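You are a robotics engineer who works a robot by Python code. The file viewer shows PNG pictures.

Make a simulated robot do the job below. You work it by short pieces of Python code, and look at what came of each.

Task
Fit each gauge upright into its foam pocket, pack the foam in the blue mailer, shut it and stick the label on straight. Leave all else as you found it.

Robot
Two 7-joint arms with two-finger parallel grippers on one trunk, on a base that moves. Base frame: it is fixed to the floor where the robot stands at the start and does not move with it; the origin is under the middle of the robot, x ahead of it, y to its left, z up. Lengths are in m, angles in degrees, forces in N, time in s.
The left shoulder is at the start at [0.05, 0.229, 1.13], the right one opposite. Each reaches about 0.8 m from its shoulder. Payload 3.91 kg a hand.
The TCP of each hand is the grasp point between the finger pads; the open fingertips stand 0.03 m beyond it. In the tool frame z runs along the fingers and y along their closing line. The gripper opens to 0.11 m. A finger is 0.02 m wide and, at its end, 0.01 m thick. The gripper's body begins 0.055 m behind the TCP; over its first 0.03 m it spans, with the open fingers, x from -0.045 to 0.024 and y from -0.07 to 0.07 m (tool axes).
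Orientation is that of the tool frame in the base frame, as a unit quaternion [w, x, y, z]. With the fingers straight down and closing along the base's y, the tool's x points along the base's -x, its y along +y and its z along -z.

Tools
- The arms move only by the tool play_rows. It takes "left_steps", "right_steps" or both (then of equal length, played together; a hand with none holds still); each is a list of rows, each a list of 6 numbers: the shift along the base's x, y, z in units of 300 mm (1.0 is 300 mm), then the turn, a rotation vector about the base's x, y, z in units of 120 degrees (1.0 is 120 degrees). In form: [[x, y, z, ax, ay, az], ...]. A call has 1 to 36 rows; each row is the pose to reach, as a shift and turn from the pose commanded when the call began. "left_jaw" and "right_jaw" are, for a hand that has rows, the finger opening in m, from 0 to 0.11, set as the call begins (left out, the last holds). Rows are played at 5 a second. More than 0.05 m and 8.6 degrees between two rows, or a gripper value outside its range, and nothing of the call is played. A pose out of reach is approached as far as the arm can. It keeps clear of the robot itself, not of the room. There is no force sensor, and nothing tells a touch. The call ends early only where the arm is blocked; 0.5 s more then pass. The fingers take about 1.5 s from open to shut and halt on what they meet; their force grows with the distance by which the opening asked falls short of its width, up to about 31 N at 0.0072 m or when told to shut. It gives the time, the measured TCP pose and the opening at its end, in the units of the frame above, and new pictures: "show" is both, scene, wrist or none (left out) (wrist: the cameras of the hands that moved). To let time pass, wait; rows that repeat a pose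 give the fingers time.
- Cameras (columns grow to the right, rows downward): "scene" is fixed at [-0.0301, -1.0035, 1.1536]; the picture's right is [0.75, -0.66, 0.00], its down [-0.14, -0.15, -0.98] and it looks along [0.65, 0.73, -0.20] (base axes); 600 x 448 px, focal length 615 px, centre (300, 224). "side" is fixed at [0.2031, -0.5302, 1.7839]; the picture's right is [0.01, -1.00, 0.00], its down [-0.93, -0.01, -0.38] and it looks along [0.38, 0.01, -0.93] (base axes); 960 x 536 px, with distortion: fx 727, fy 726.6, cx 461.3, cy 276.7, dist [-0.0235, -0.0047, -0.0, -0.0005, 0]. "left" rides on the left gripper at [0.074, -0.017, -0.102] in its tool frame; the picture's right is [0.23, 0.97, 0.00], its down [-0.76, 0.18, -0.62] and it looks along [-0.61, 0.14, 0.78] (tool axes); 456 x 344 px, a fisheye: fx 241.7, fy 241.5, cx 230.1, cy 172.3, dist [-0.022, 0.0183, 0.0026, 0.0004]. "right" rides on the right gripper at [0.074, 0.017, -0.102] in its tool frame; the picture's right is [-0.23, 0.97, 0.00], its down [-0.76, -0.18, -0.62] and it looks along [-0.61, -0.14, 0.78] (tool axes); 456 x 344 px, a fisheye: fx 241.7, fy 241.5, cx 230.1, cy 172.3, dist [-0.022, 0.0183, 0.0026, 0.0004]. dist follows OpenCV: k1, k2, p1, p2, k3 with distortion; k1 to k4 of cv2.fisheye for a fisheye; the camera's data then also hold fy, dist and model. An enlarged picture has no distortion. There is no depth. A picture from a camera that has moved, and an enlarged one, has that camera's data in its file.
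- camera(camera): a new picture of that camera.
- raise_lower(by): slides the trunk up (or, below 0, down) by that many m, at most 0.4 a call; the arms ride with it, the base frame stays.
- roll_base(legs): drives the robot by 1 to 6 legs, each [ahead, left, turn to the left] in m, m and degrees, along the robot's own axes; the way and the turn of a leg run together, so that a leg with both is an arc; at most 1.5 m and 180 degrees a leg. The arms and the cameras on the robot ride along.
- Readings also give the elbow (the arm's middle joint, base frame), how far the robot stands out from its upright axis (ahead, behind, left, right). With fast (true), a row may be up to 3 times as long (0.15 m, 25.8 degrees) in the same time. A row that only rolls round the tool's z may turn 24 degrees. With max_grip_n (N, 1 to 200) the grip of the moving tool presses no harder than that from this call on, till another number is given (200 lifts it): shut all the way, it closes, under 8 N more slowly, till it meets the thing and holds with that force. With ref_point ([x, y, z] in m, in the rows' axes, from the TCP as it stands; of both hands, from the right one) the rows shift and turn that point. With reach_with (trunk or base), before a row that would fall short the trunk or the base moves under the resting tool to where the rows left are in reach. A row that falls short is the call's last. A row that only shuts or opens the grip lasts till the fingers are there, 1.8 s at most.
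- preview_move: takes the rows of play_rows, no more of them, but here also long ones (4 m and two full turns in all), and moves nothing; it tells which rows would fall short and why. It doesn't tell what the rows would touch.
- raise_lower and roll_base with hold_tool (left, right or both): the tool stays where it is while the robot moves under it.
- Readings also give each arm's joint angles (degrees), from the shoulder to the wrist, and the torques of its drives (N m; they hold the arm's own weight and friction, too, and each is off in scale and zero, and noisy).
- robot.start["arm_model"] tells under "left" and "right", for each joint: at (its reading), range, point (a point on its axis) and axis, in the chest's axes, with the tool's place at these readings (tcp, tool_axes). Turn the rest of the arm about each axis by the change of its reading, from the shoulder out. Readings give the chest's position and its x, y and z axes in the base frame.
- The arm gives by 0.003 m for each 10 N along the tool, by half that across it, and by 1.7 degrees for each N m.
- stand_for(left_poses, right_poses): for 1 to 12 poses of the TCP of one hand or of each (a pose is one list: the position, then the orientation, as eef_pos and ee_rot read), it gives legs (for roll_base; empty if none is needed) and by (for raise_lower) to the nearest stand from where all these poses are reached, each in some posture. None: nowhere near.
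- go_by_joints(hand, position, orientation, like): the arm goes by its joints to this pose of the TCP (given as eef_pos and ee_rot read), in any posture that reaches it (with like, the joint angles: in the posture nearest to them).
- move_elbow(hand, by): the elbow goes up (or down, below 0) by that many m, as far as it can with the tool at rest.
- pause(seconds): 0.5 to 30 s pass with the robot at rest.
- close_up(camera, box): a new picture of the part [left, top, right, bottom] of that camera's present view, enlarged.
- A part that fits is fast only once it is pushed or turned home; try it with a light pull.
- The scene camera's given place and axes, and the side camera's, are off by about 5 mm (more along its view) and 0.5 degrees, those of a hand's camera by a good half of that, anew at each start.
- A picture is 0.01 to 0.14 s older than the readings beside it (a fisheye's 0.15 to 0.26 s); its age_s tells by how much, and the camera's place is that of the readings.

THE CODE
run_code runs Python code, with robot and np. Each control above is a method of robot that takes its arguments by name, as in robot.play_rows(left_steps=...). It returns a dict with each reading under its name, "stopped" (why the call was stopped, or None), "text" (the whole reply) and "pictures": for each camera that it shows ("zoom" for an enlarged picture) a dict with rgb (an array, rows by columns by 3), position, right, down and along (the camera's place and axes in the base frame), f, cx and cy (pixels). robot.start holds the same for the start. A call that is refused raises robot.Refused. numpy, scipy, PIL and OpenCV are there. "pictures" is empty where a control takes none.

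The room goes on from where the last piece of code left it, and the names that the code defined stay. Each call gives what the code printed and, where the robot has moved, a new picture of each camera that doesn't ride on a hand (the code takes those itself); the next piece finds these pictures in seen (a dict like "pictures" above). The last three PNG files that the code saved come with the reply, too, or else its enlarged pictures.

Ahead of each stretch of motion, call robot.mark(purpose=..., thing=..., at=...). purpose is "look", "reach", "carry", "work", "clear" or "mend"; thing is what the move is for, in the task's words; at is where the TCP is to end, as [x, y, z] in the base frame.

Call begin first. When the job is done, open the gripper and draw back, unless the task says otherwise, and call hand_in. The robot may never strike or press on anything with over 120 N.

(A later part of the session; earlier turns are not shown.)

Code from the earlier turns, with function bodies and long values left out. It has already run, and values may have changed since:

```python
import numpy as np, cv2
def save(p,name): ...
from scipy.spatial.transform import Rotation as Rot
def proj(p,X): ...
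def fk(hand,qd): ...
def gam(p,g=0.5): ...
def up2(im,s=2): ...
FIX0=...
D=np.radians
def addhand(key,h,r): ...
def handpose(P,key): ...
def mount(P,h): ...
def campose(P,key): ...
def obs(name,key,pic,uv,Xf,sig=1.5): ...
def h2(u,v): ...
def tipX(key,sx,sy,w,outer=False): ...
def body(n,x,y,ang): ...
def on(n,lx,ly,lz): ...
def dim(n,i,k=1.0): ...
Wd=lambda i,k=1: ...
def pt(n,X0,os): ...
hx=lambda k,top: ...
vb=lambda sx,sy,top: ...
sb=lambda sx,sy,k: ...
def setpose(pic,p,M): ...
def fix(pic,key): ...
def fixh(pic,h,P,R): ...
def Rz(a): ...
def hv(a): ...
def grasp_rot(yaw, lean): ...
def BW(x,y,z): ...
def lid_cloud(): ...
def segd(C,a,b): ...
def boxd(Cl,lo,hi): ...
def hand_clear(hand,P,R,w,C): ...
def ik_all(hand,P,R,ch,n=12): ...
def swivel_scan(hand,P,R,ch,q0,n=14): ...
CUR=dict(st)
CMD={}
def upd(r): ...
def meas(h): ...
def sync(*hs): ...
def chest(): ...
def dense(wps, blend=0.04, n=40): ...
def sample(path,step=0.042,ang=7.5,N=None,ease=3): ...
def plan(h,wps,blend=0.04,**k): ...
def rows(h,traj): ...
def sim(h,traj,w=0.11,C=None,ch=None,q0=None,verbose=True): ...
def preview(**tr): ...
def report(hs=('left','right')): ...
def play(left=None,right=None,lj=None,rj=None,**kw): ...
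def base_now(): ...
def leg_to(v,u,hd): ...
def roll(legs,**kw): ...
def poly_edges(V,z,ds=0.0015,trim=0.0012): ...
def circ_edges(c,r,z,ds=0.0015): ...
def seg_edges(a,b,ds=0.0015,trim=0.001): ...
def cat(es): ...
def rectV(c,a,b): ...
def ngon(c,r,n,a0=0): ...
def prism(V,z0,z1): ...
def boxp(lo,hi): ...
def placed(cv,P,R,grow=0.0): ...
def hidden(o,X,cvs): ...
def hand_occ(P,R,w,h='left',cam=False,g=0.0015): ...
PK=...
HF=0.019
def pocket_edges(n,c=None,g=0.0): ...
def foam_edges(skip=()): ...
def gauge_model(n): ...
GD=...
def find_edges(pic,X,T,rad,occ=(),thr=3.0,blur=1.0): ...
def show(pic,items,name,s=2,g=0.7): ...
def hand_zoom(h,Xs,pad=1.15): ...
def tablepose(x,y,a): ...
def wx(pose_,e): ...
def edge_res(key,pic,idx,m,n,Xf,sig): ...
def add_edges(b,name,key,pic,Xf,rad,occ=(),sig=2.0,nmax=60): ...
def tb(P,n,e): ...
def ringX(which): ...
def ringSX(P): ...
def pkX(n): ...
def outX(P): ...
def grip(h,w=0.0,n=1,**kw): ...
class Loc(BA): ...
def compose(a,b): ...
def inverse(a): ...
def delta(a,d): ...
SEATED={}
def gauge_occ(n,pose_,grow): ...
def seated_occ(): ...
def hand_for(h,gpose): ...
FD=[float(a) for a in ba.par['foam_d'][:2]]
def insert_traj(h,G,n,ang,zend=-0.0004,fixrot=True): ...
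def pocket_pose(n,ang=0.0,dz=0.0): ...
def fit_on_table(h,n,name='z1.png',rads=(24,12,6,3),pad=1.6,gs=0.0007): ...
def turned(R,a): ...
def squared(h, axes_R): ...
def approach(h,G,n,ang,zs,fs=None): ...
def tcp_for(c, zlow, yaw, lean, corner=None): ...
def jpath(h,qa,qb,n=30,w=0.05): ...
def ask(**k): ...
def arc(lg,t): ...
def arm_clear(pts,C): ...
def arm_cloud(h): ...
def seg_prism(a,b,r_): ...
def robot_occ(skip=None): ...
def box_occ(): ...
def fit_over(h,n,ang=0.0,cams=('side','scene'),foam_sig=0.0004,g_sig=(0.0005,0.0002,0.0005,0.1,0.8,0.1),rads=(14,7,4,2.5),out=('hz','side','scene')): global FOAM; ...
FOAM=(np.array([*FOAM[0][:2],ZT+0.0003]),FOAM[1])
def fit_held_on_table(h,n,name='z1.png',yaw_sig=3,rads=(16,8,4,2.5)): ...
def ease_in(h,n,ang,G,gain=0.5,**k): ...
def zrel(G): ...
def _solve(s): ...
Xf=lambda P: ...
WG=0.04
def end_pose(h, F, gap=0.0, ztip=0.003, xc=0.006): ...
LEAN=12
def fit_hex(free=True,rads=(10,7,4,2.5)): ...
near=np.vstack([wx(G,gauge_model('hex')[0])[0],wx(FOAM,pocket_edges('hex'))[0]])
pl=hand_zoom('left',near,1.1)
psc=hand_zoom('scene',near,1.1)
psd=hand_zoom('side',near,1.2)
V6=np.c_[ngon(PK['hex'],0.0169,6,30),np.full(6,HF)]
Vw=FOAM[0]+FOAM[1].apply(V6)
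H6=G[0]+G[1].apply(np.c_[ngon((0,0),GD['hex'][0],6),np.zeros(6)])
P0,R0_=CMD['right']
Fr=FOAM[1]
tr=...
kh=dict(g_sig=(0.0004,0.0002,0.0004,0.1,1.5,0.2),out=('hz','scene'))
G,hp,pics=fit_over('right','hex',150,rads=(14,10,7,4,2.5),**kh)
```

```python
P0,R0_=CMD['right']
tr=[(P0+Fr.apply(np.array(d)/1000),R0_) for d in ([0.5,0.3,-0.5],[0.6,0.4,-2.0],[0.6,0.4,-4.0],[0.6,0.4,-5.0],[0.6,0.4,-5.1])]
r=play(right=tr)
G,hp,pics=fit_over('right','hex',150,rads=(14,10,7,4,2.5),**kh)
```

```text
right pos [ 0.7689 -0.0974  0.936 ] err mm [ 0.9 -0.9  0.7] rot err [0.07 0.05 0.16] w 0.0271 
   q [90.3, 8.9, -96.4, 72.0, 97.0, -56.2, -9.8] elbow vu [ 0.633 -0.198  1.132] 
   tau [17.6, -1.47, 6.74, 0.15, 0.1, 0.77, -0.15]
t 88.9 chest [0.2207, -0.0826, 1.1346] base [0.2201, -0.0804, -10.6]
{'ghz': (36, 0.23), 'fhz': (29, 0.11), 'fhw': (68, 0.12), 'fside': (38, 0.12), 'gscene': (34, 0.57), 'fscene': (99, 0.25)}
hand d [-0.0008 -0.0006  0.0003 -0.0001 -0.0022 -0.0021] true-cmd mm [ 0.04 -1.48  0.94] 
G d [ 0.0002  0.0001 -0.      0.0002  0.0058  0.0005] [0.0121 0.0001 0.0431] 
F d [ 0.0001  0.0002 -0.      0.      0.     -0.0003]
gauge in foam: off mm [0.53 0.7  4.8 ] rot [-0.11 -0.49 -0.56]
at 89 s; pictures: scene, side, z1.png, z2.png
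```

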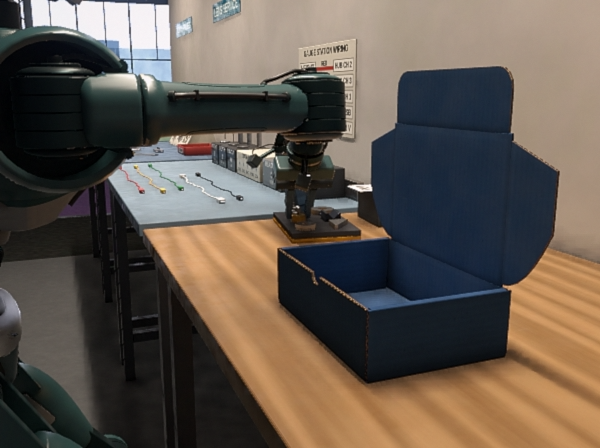

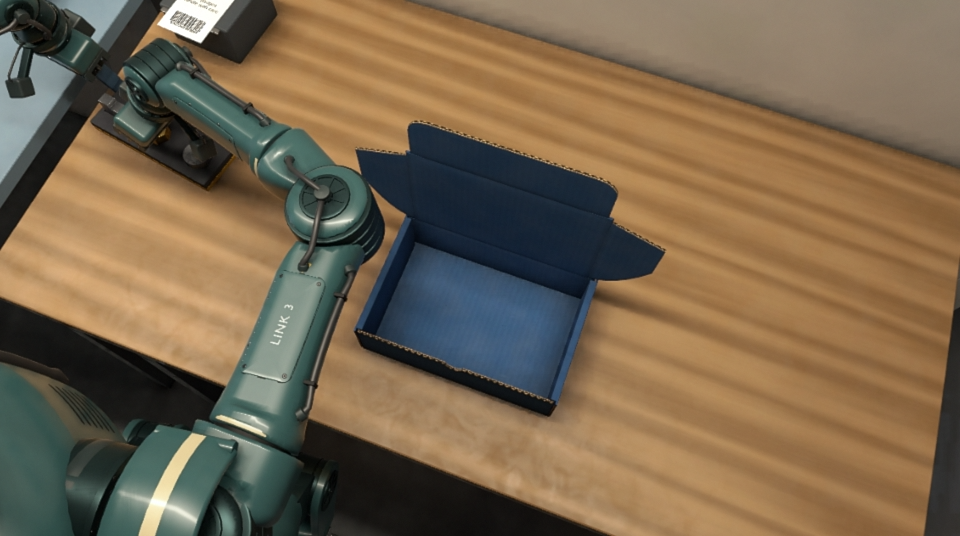

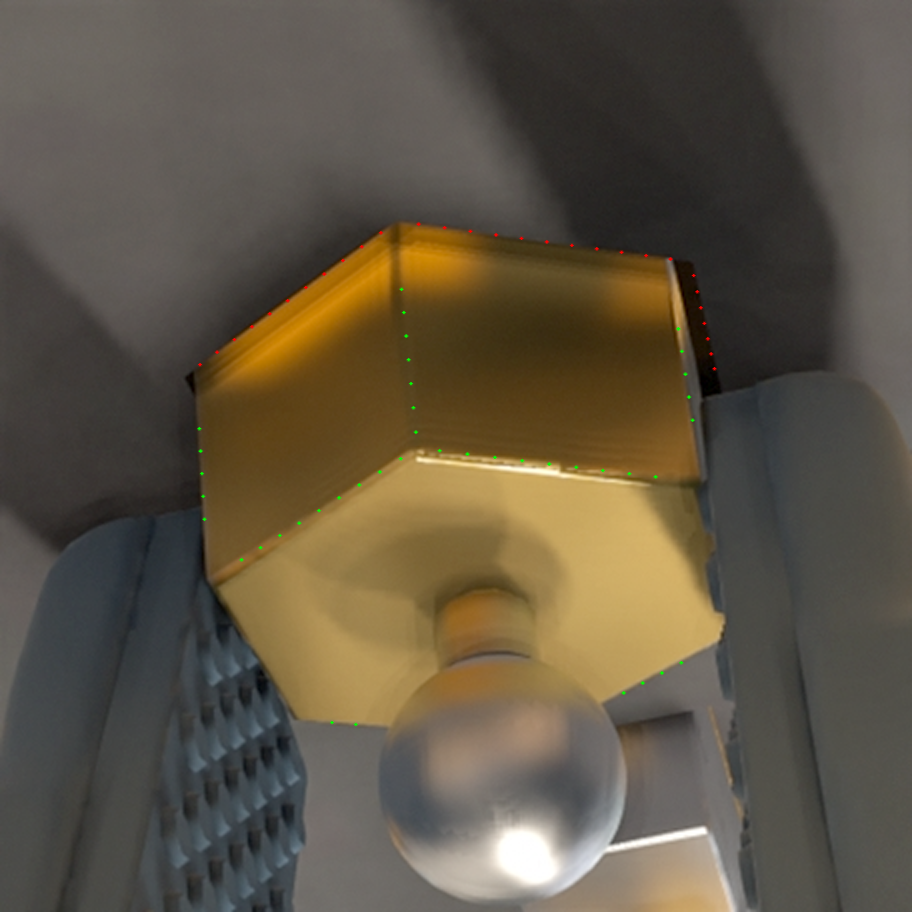

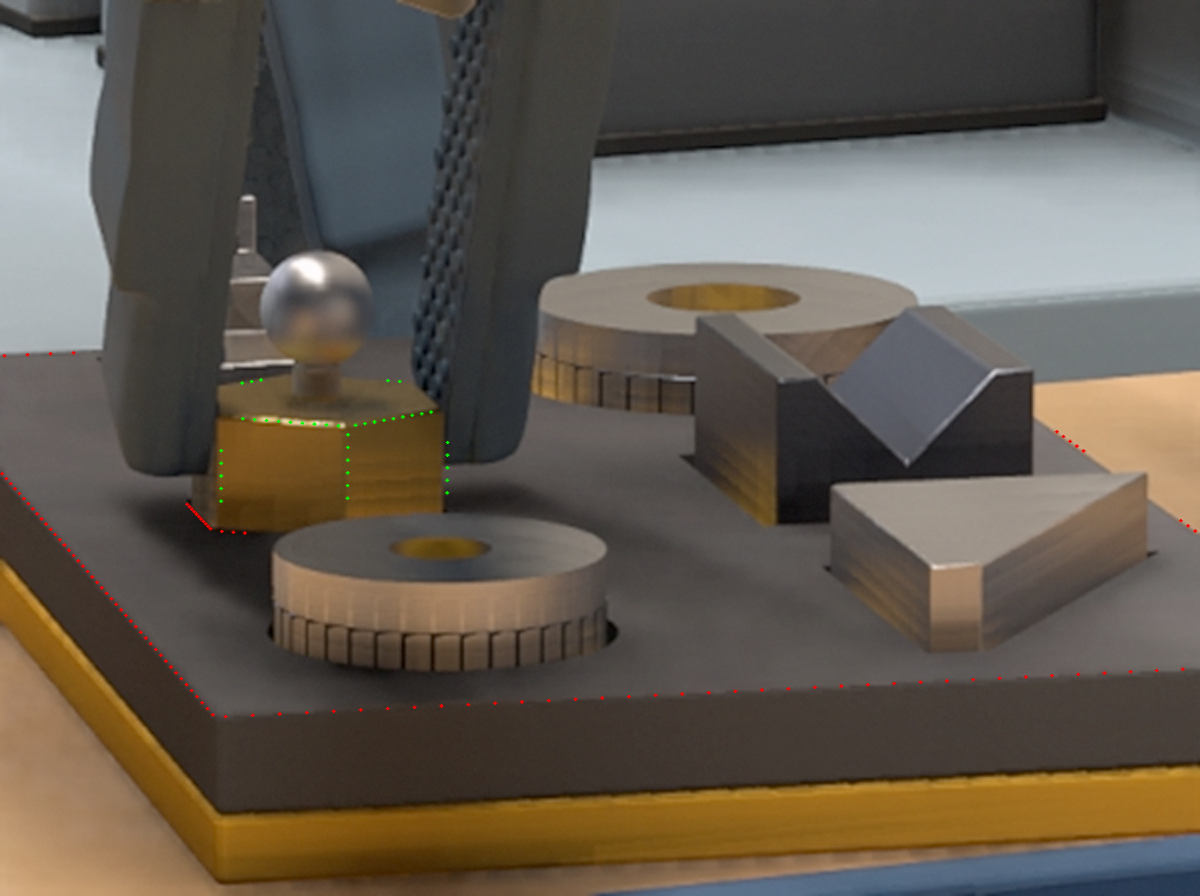

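```python
P0,R0_=CMD['right']
r=play(right=[(P0+Fr.apply(np.array(d)/1000),R0_) for d in ([-0.2,-0.2,-2.5],[-0.2,-0.2,-4.6])])
robot.mark(purpose='clear',thing='hex gauge',at=(CMD['right'][0]+[0,0,0.05]).tolist())
r=grip('right',0.04)
G,hp,pics=fit_over('right','hex',150,g_sig=(0.001,0.001,0.001,0.5,1.5,1),rads=(14,10,7,4,2.5),out=('hz','scene')); SEATED['hex']=compose(inverse(FOAM),G)
Pe,Re=end_pose('right',FOAM,0.006); P0,R0_=CMD['right']
tr_r=plan('right',[(P0+[0,0,0.055],R0_),(Pe+[0,0,0.08],Re),(Pe,Re)],blend=[0.03,0.03],step=0.035,ang=8.2); sim('right',tr_r,WG); preview(right=tr_r)
GC=np.vstack([wx(compose(FOAM,l),gauge_model(n)[0])[0] for n,l in SEATED.items() if n!='hex']); sim('right',tr_r,WG,C=GC)
```

```text
right pos [ 0.7673 -0.0968  0.9323] err mm [-0.5 -0.2  1.6] rot err [ 0.07 -0.11  0.08] w 0.0271 
   q [89.9, 8.9, -96.6, 72.2, 96.5, -55.7, -9.7] elbow vu [ 0.631 -0.202  1.134] 
   tau [16.06, -0.39, 6.53, 0.44, 0.3, 0.44, -0.23]
t 89.6 chest [0.2207, -0.0826, 1.1346] base [0.2201, -0.0804, -10.6]
right pos [ 0.7673 -0.0972  0.9304] err mm [-0.5 -0.6 -0.3] rot err [ 0.15 -0.03  0.05] w 0.04 
   q [89.8, 9.0, -96.6, 72.1, 96.5, -55.7, -9.8] elbow vu [ 0.63  -0.201  1.132] 
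   tau [15.59, -0.56, 5.63, 0.3, 0.14, 0.37, -0.15]
t 90.2 chest [0.2207, -0.0825, 1.1346] base [0.2201, -0.0804, -10.6]
{'ghz': (59, 0.32), 'fhz': (23, 0.06), 'fhw': (62, 0.12), 'fside': (30, 0.16), 'gscene': (64, 0.35), 'fscene': (88, 0.29)}
hand d [-0.0001 -0.0004  0.0009  0.0004 -0.0015 -0.0003] true-cmd mm [-0.52 -1.03  0.52] 
G d [-0.0003  0.0001 -0.0004 -0.0046  0.0151 -0.0168] [0.0118 0.0002 0.0427] 
F d [-0.0001  0.     -0.      0.     -0.     -0.0005]
gauge in foam: off mm [-0.45  0.79  0.27] rot [0.44 0.07 0.42]
right 17 rows; ik err 0.0002 {'fing': (0.162, 13), 'body': (0.146, 16), 'neck': (0.158, 14), 'cam': (0.172, 2), 'upper': (0.066, 3), 'fore': (0.061, 0), 'wrist': (0.146, 16), 'elbow': (0.051, 4)} 
  qmin [  91.    9. -112.   72.   91.  -78.   -9.] qmax [108.  16. -95.  85.  98. -57.  87.] end [ 101.   15. -112.   83.   91.  -72.   87.] elbow [ 0.628 -0.234  1.186]
preview: every row is in reach
right 17 rows; ik err 0.0002 {'fing': (0.014, 15), 'body': (0.054, 16), 'neck': (0.093, 16), 'cam': (0.071, 0), 'upper': (0.337, 0), 'fore': (0.16, 16), 'wrist': (0.144, 16), 'elbow': (0.31, 0)} 
  qmin [  91.    9. -112.   72.   91.  -78.   -9.] qmax [108.  16. -95.  85.  98. -57.  87.] end [ 101.   15. -112.   83.   91.  -72.   87.] elbow [ 0.628 -0.234  1.186]
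at 90 s; pictures: scene, side, z1.png, z2.png
```

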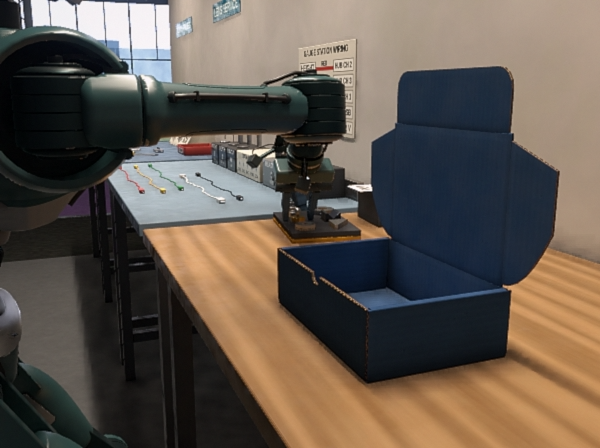

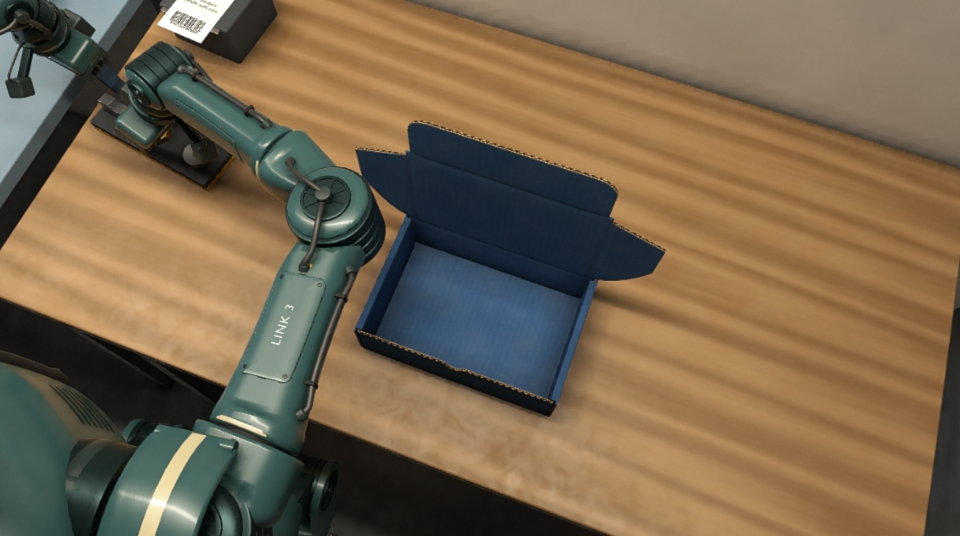

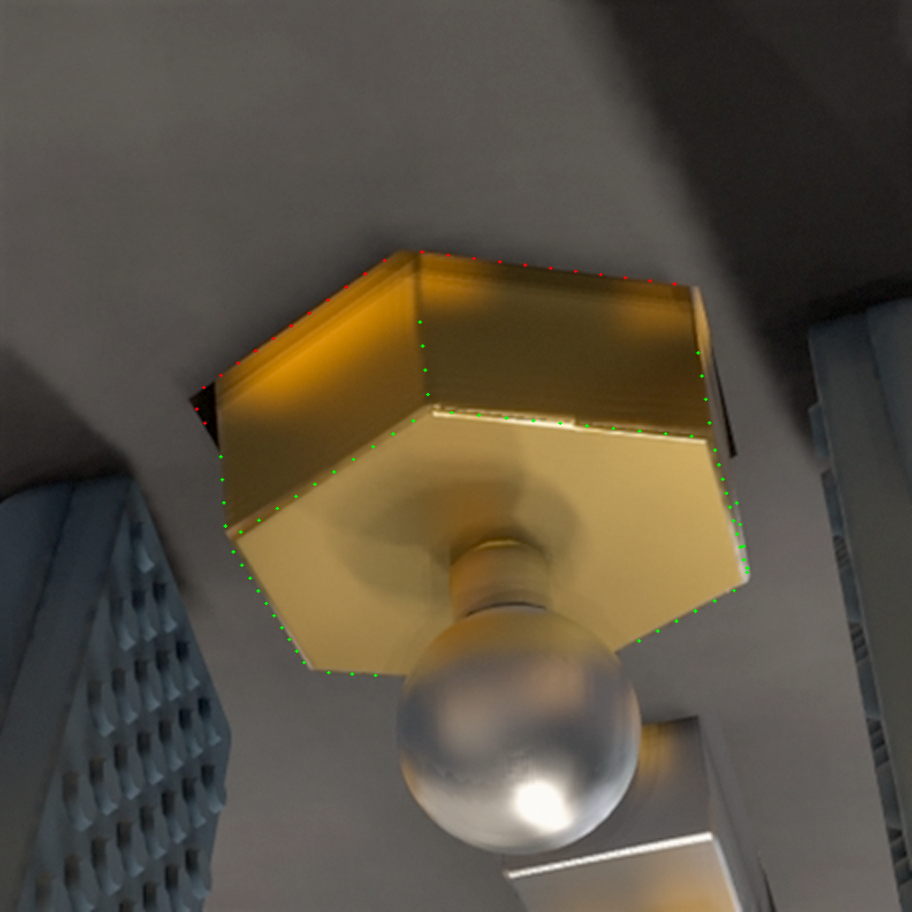

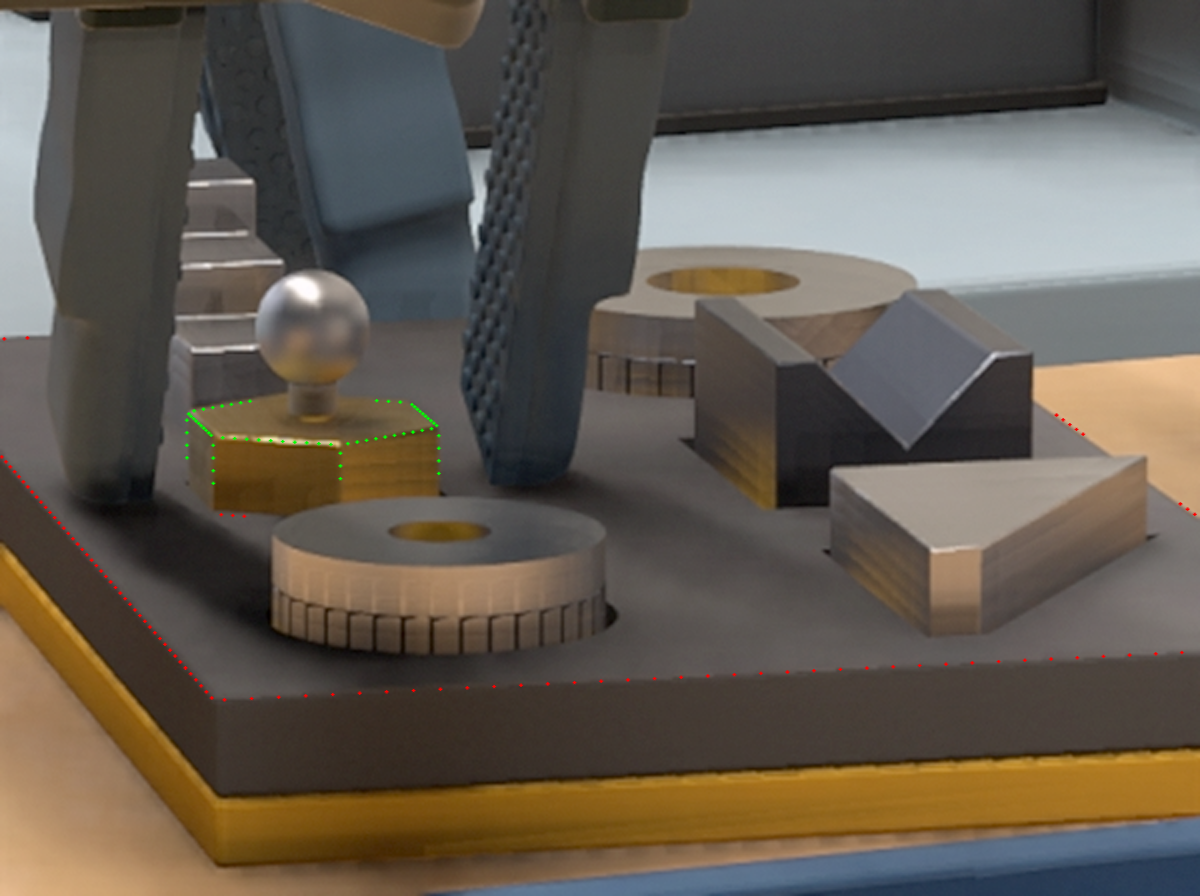

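```python
robot.mark(purpose='reach',thing='foam',at=Pe.tolist())
tr_r+=[tr_r[-1]]
tl=[CMD['left']]*len(tr_r)
r=play(left=tl,right=tr_r,lj=WG,rj=WG)
def fit_ends(foam_sig=0.0004,rot_sig=1e-5,z_sig=1e-5,rads=(14,8,4,2.5),out=True,F0=None,extra=()):
    global FOAM
    L=Loc(); keys={h:L.hand(h) for h in('left','right')}; F0=F0 or FOAM
    L.add('F',np.zeros(6),[foam_sig,foam_sig,z_sig,rot_sig,rot_sig,foam_sig/0.1]); fp=lambda P: delta(F0,P['F'])
    es=[poly_edges(rectV((0,0),*FD),HF,0.002)]
    for n,l in SEATED.items():
        X,T=gauge_model(n)[0]; k_=(X[:,2]>0.018)&(np.abs(T[:,2])<0.1); es.append(wx(l,(X[k_],T[k_])))
    fe=cat(es); Xf=lambda P: wx(fp(P),fe); pics=[]
    for h,s in (('left',1),('right',-1)):
        pics.append((keys[h],hand_zoom(h,F0[0]+F0[1].apply([[-0.07,s*0.14,0.0],[0.05,s*0.14,0.0],[-0.07,s*0.04,0.02],[0.06,s*0.04,0.02]]),1.05),h))
    for cam in ('side','scene'): pics.append((cam,hand_zoom(cam,Xf(L.P())[0],1.15),cam))
    ro=robot_occ()+list(extra)
    def occs(P,k):
        go=[c for m,l in SEATED.items() for c in gauge_occ(m,compose(fp(P),l),-0.0004)]
        return go+(ro if k in FIX0 else [c for h in keys for c in hand_occ(*handpose(P,keys[h]),CUR[h+'_width'])]+list(extra))
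    for rad in rads:
        P=L.P()
        for k,pic,nm in pics: L.edges(nm,k,pic,Xf,max(2,rad*(0.5 if k in FIX0 else 0.7)),occs(P,k),1.5,200)
        L.solve()
    P=L.P(); FOAM=fp(P); print(L.rms(),'F d',P['F'])
    res={}
    for h,s in (('left',1),('right',-1)):
        hp=handpose(P,keys[h]); rel=compose(inverse(FOAM),hp); w=CUR[h+'_width']; res[h]=hp
        tip=rel[0]+rel[1].apply([0,-s*(w/2+0.01),0.03]); print(h,'finger-back tip in foam mm',(tip*1000).round(1),'gap',round((s*tip[1]-FD[1]/2)*1000,1),'rot',np.degrees((rel[1]*grasp_rot(0,LEAN).inv()).as_rotvec()).round(2),'true-cmd (foam)',(FOAM[1].inv().apply(hp[0]-CMD[h][0])*1000).round(1))
    if out:
        for i,(k,pic,nm) in enumerate([pics[0],pics[1],pics[3]]): show(setpose(pic,*campose(P,k)),[(Xf(P)[0],occs(P,k),(255,0,0))],'z%d.png'%(i+1),2)
    return res
res=fit_ends()
TAU0={h:np.array(CUR[h+'_joint torques']) for h in('left','right')}
```

```text
left pos [0.8709 0.0185 0.9142] err mm [-0.7  1.3 -0.8] rot err [ 0.11  0.22 -0.01] w 0.0406 
   q [84.2, 32.1, -85.2, 65.4, -98.1, 78.0, -165.4] elbow vu [0.493 0.419 1.105] 
   tau [15.63, 0.93, 6.5, -0.09, 0.28, -0.16, -0.11]
right pos [ 0.733  -0.2302  0.9127] err mm [ 0.3 -0.9 -2.3] rot err [-0.23 -0.16  0.14] w 0.04 
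   q [102.0, 14.5, -113.1, 82.9, 91.9, -71.0, 86.7] elbow vu [ 0.625 -0.233  1.185] 
   tau [15.81, 0.45, 5.42, -1.21, -0.23, 0.12, -0.2]
t 94.0 chest [0.2199, -0.0823, 1.131] base [0.2201, -0.0804, -10.6]
{'left': (200, 0.24), 'right': (200, 0.15), 'side': (200, 0.29), 'scene': (200, 0.24)} F d [-0.      0.0001 -0.     -0.      0.      0.    ]
left finger-back tip in foam mm [  5.4 112.    4.7] gap 7.5 rot [0.29 0.41 0.24] true-cmd (foam) [-1.8 -0.3 -0.2]
right finger-back tip in foam mm [   8.8 -111.7    3.6] gap 7.2 rot [-0.14 -0.22  0.04] true-cmd (foam) [ 1.4 -1.1 -1.4]
at 94 s; pictures: scene, side, z1.png, z2.png, z3.png
```

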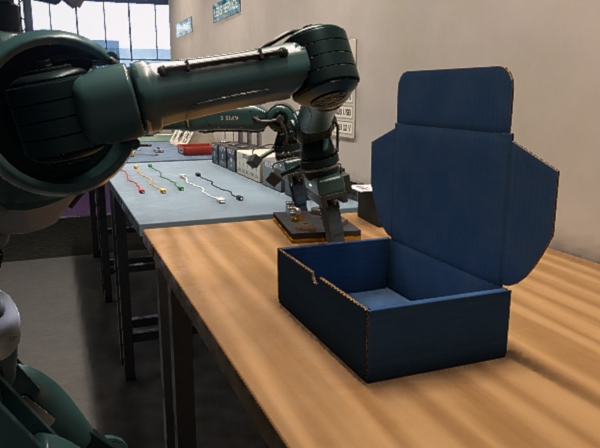

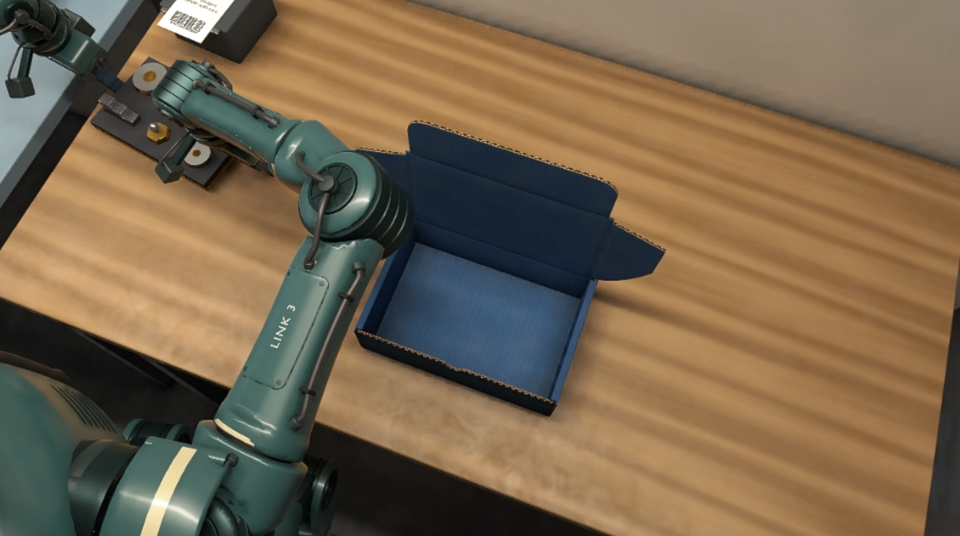

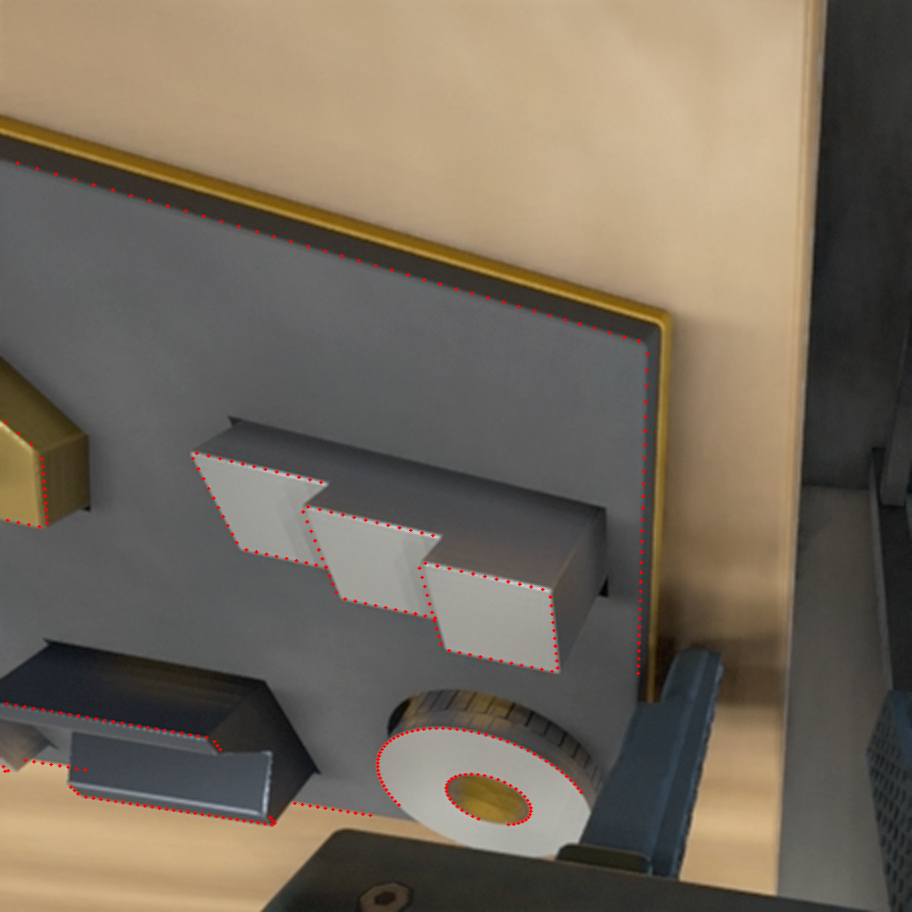

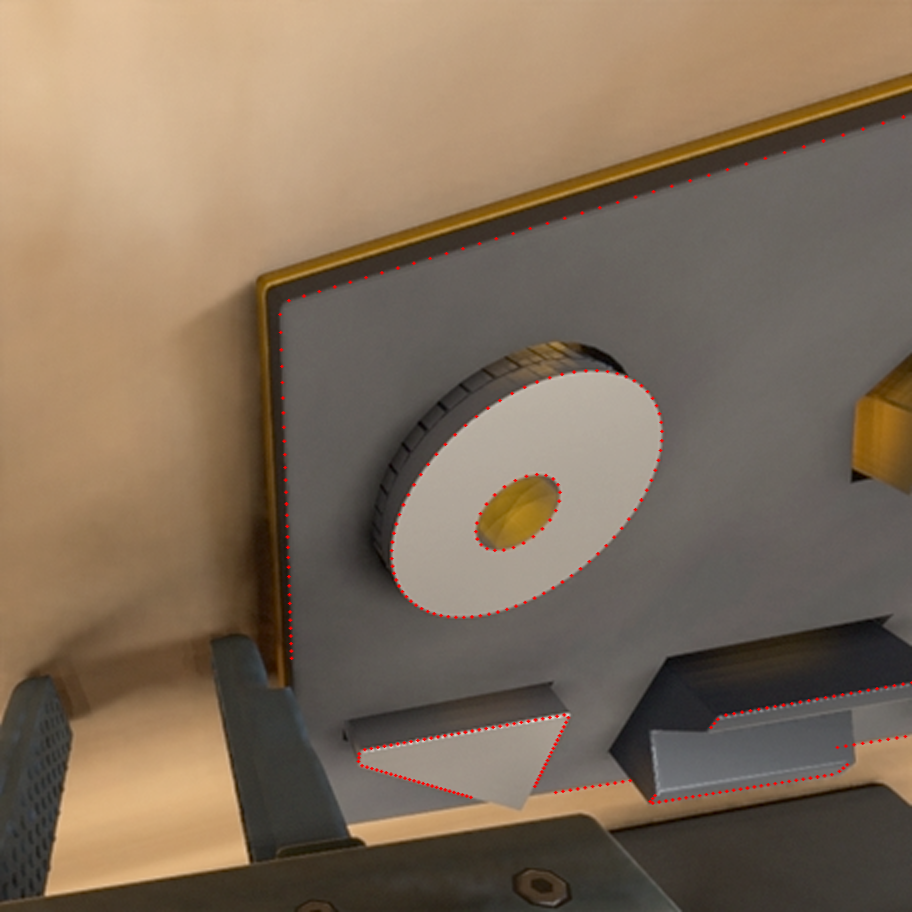

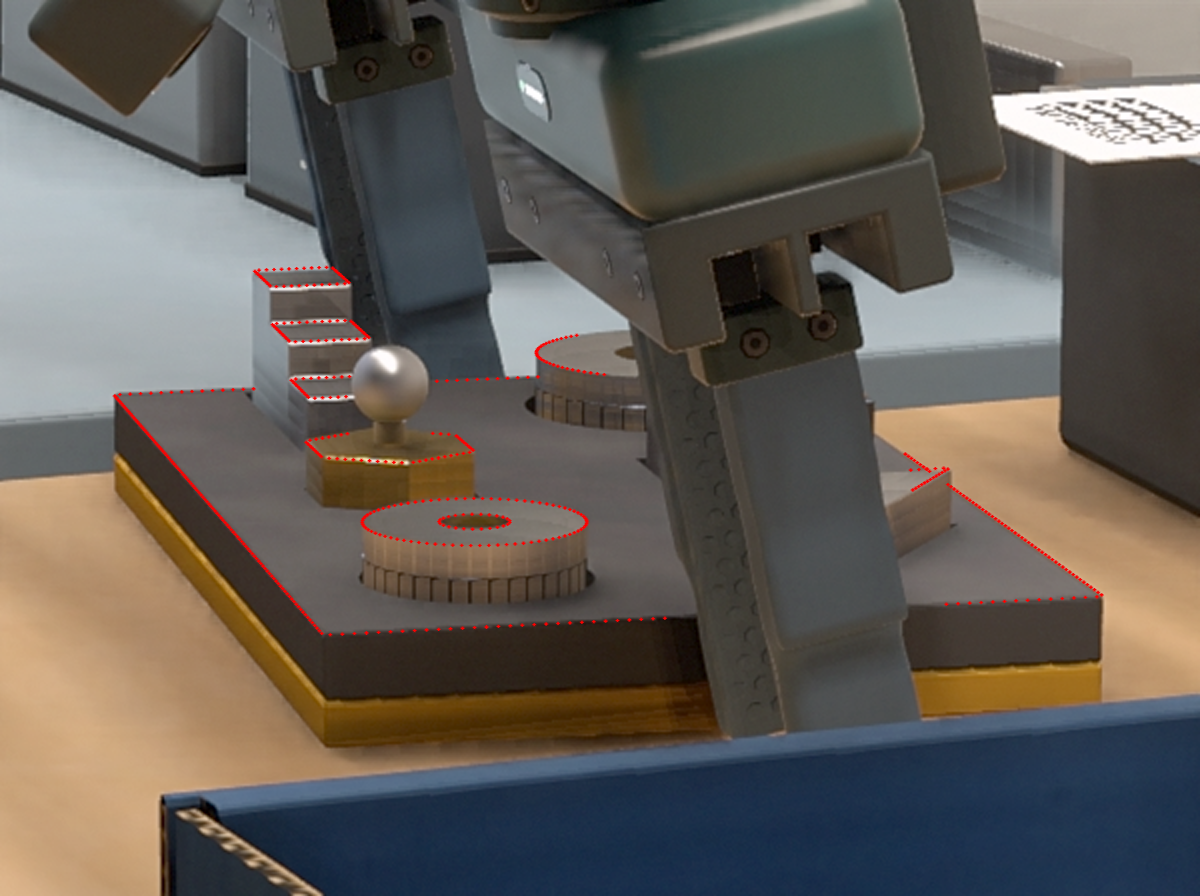

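```python
def force(h,tau0,pt=[0,0,0.022]):
    c_,Rc_=chest(); t,Rm,pts,axs=fk(h,CUR[h+'_joint angles']); x=t+Rm@np.array(pt)
    J=np.cross(axs,x-pts)@Rc_.T; d=np.array(CUR[h+'_joint torques'])-tau0; wt=np.array([1,1,1.3,2,6,6,3.])
    return np.linalg.lstsq(J*wt[:,None],d*wt,rcond=None)[0]
def shift_both(dl,dr,n=4,hold=1):
    out={}
    for h,d in (('left',dl),('right',dr)):
        P0,R0_=CMD[h]; out[h]=[(P0+FOAM[1].apply(np.array(d)/1000)*k/n,R0_) for k in range(1,n+1)]; out[h]+=[out[h][-1]]*hold
    return play(**out)
robot.mark(purpose='work',thing='foam',at=(CMD['right'][0]+FOAM[1].apply([0,0.012,0])).tolist())
r=shift_both([0.5,-11.5,0],[-0.5,11.0,1.0],5)
for h,s in (('left',1),('right',-1)): print(h,'F (foam frame)',FOAM[1].inv().apply(force(h,TAU0[h],[0,-s*0.03,0.022])).round(1))
res=fit_ends(foam_sig=0.001)
```

```text
left pos [0.8678 0.0111 0.9152] err mm [1.4 4.2 0.2] rot err [ 0.61 -0.02  0.41] w 0.039 
   q [84.4, 31.3, -85.5, 65.8, -98.8, 78.3, -163.9] elbow vu [0.494 0.418 1.106] 
   tau [14.95, -4.58, 6.84, 2.65, 1.77, -0.74, 0.0]
right pos [ 0.7378 -0.2239  0.9156] err mm [ 0.2 -4.4 -0.4] rot err [-0.58  0.28 -0.02] w 0.0388 
   q [101.8, 12.8, -112.6, 81.0, 92.4, -72.1, 86.5] elbow vu [ 0.626 -0.222  1.183] 
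   tau [16.95, -2.85, 8.16, -1.58, -0.16, 1.68, -0.17]
t 95.3 chest [0.2195, -0.0822, 1.131] base [0.2201, -0.0804, -10.6]
left F (foam frame) [ 1.  -8.1 -1.2]
right F (foam frame) [0.1 7.3 1.3]
{'left': (200, 0.32), 'right': (200, 0.37), 'side': (200, 0.3), 'scene': (200, 0.23)} F d [-0.     -0.     -0.     -0.      0.     -0.0002]
left finger-back tip in foam mm [  7.3 105.4   5.4] gap 0.9 rot [0.68 0.43 0.68] true-cmd (foam) [-0.6  3.6  0.7]
right finger-back tip in foam mm [  10.4 -104.2    3.4] gap -0.3 rot [-0.44 -0.33  0.26] true-cmd (foam) [ 3.6 -3.9 -2.5]
at 95 s; pictures: scene, side, z1.png, z2.png, z3.png
```

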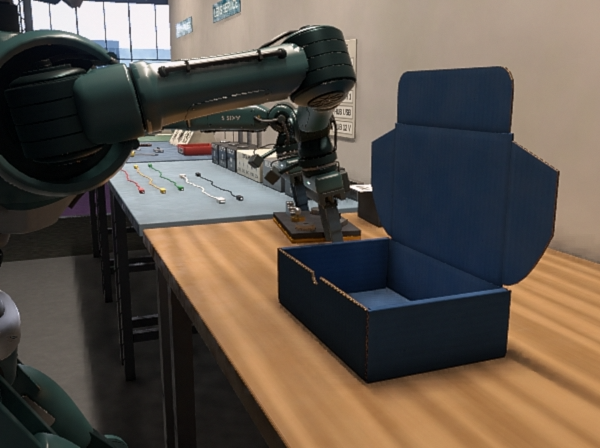

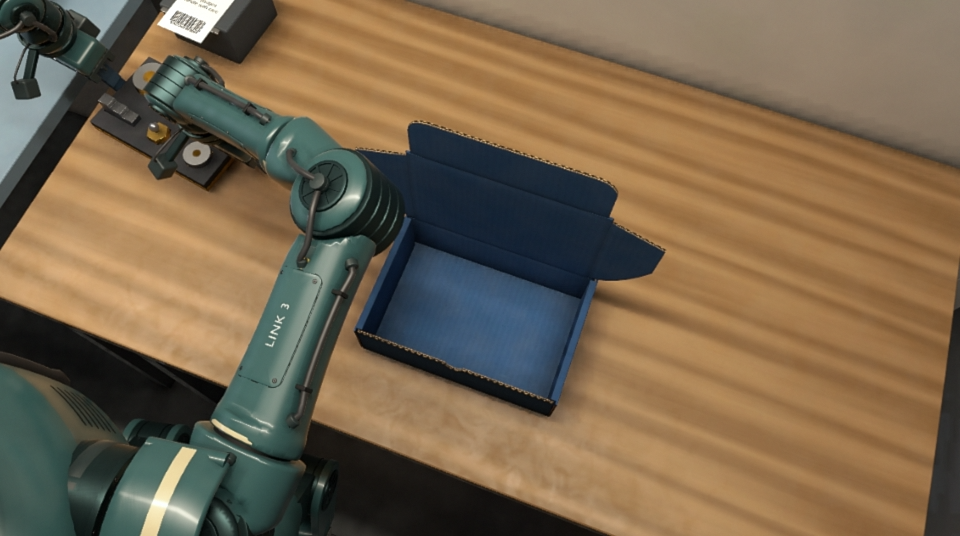

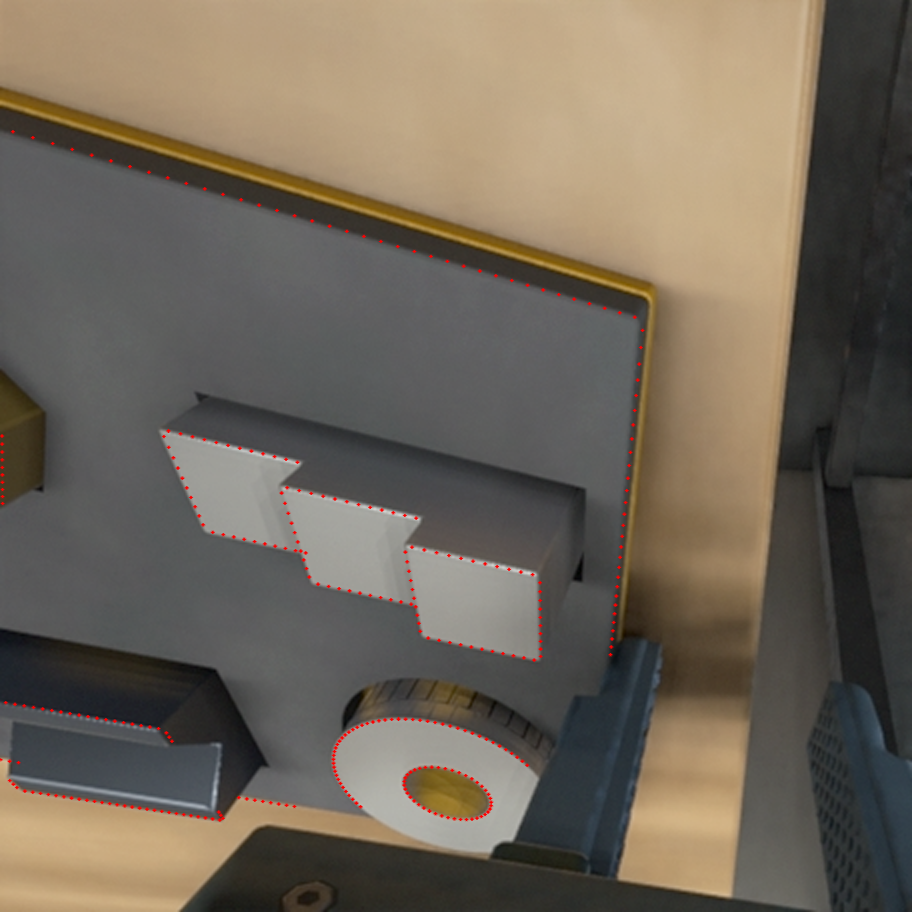

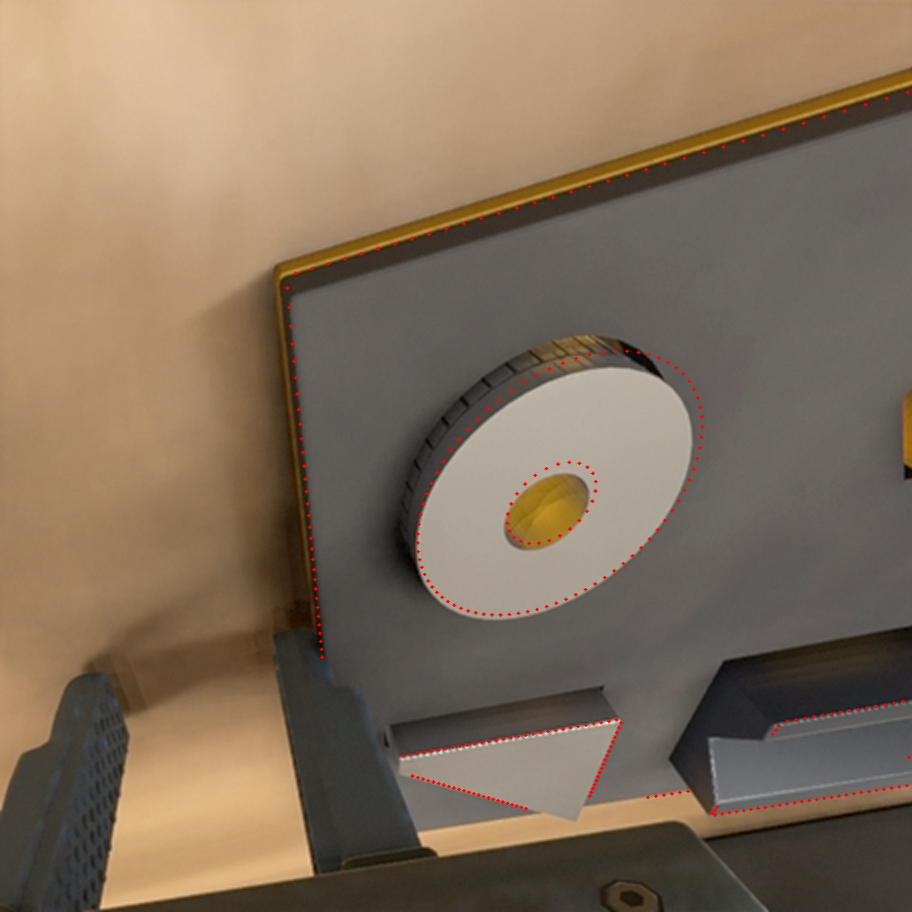

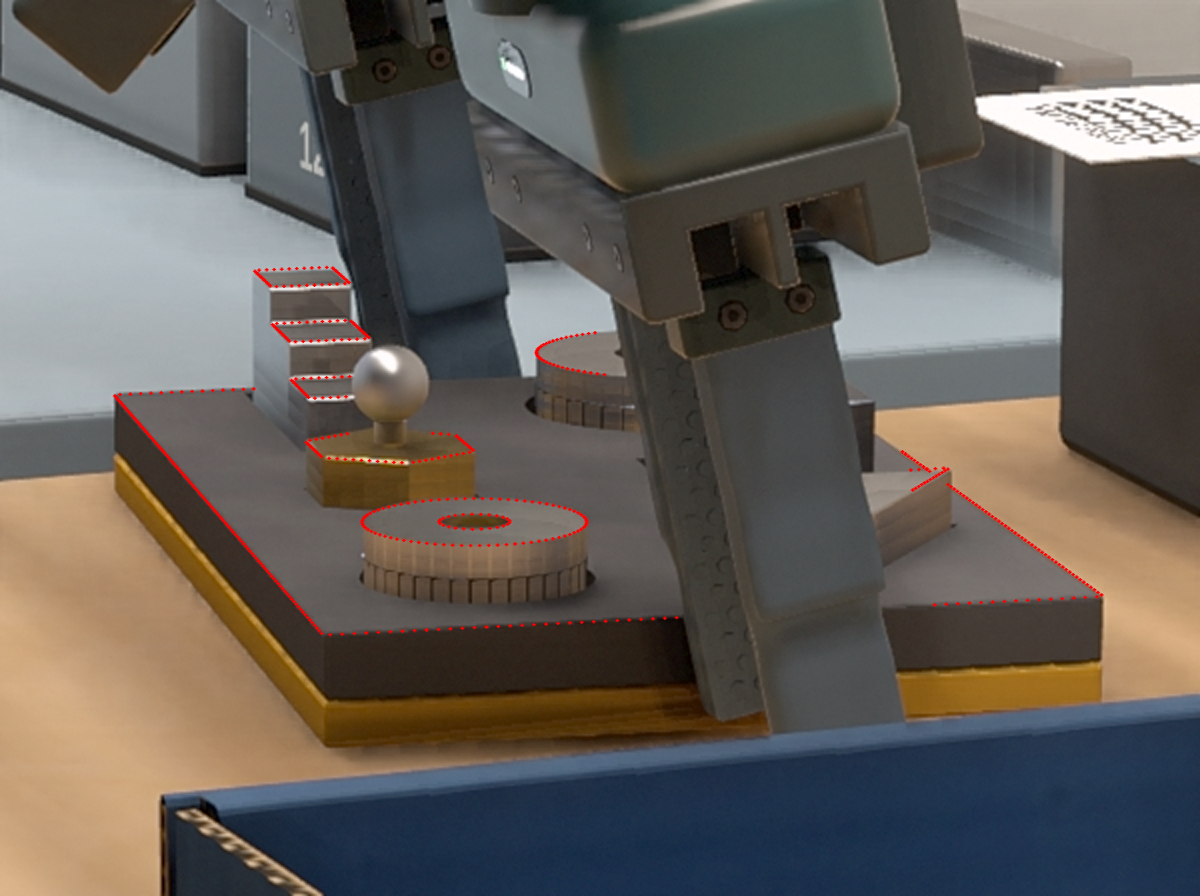

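```python
def press(dl,dr,rl,rr,n=4,hold=1):
    out={}
    for h,s,d,rv in (('left',1,dl,rl),('right',-1,dr,rr)):
        P0,R0_=CMD[h]; cp=P0+R0_.apply([0,-s*0.03,0.022]); out[h]=[]
        for k in range(1,n+1):
            Ri=Rot.from_rotvec(FOAM[1].apply(D(rv))*k/n); out[h].append((cp+Ri.apply(P0-cp)+FOAM[1].apply(np.array(d)/1000)*k/n,Ri*R0_))
        out[h]+=[out[h][-1]]*hold
    return play(**out)
def forces():
    for h,s in (('left',1),('right',-1)): print(h,'F (foam frame)',FOAM[1].inv().apply(force(h,TAU0[h],[0,-s*0.03,0.022])).round(1))
r=press([0,-8,0],[0,8,0],[-1.2,0,-0.9],[1.2,0,0.5]); forces()
res=fit_ends(foam_sig=0.001,rads=(10,6,4,2.5))
```

```text
left pos [0.8678 0.0107 0.9156] err mm [ 4.7 10.6  1.2] rot err [ 1.17 -0.73  1.02] w 0.0374 
   q [84.2, 31.5, -85.2, 66.0, -98.7, 78.0, -164.1] elbow vu [0.493 0.416 1.104] 
   tau [13.5, -10.36, 8.16, 7.41, 4.39, -1.01, -0.12]
right pos [ 0.7377 -0.2209  0.9154] err mm [-3.9 -7.8  0.1] rot err [-1.44  1.18 -0.38] w 0.0362 
   q [101.4, 12.5, -112.1, 80.2, 92.7, -72.4, 85.8] elbow vu [ 0.626 -0.22   1.184] 
   tau [16.6, -8.16, 11.99, -1.76, -0.21, 5.2, -0.21]
t 96.4 chest [0.2199, -0.0826, 1.13] base [0.2201, -0.0805, -10.6]
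left F (foam frame) [ -1.6 -20.5  -0.4]
right F (foam frame) [ 2.7 24.5 -2.9]
{'left': (200, 0.26), 'right': (200, 0.16), 'side': (200, 0.3), 'scene': (200, 0.26)} F d [ 0.0002  0.0001 -0.     -0.      0.      0.0018]
left finger-back tip in foam mm [  7.4 105.2   5.6] gap 0.7 rot [0.52 0.35 0.23] true-cmd (foam) [-0.9 10.3  1.4]
right finger-back tip in foam mm [   7.7 -104.7    5.1] gap 0.3 rot [-0.6   0.15  0.06] true-cmd (foam) [  1.1 -10.4  -0.1]
at 96 s; pictures: scene, side, z1.png, z2.png, z3.png
```

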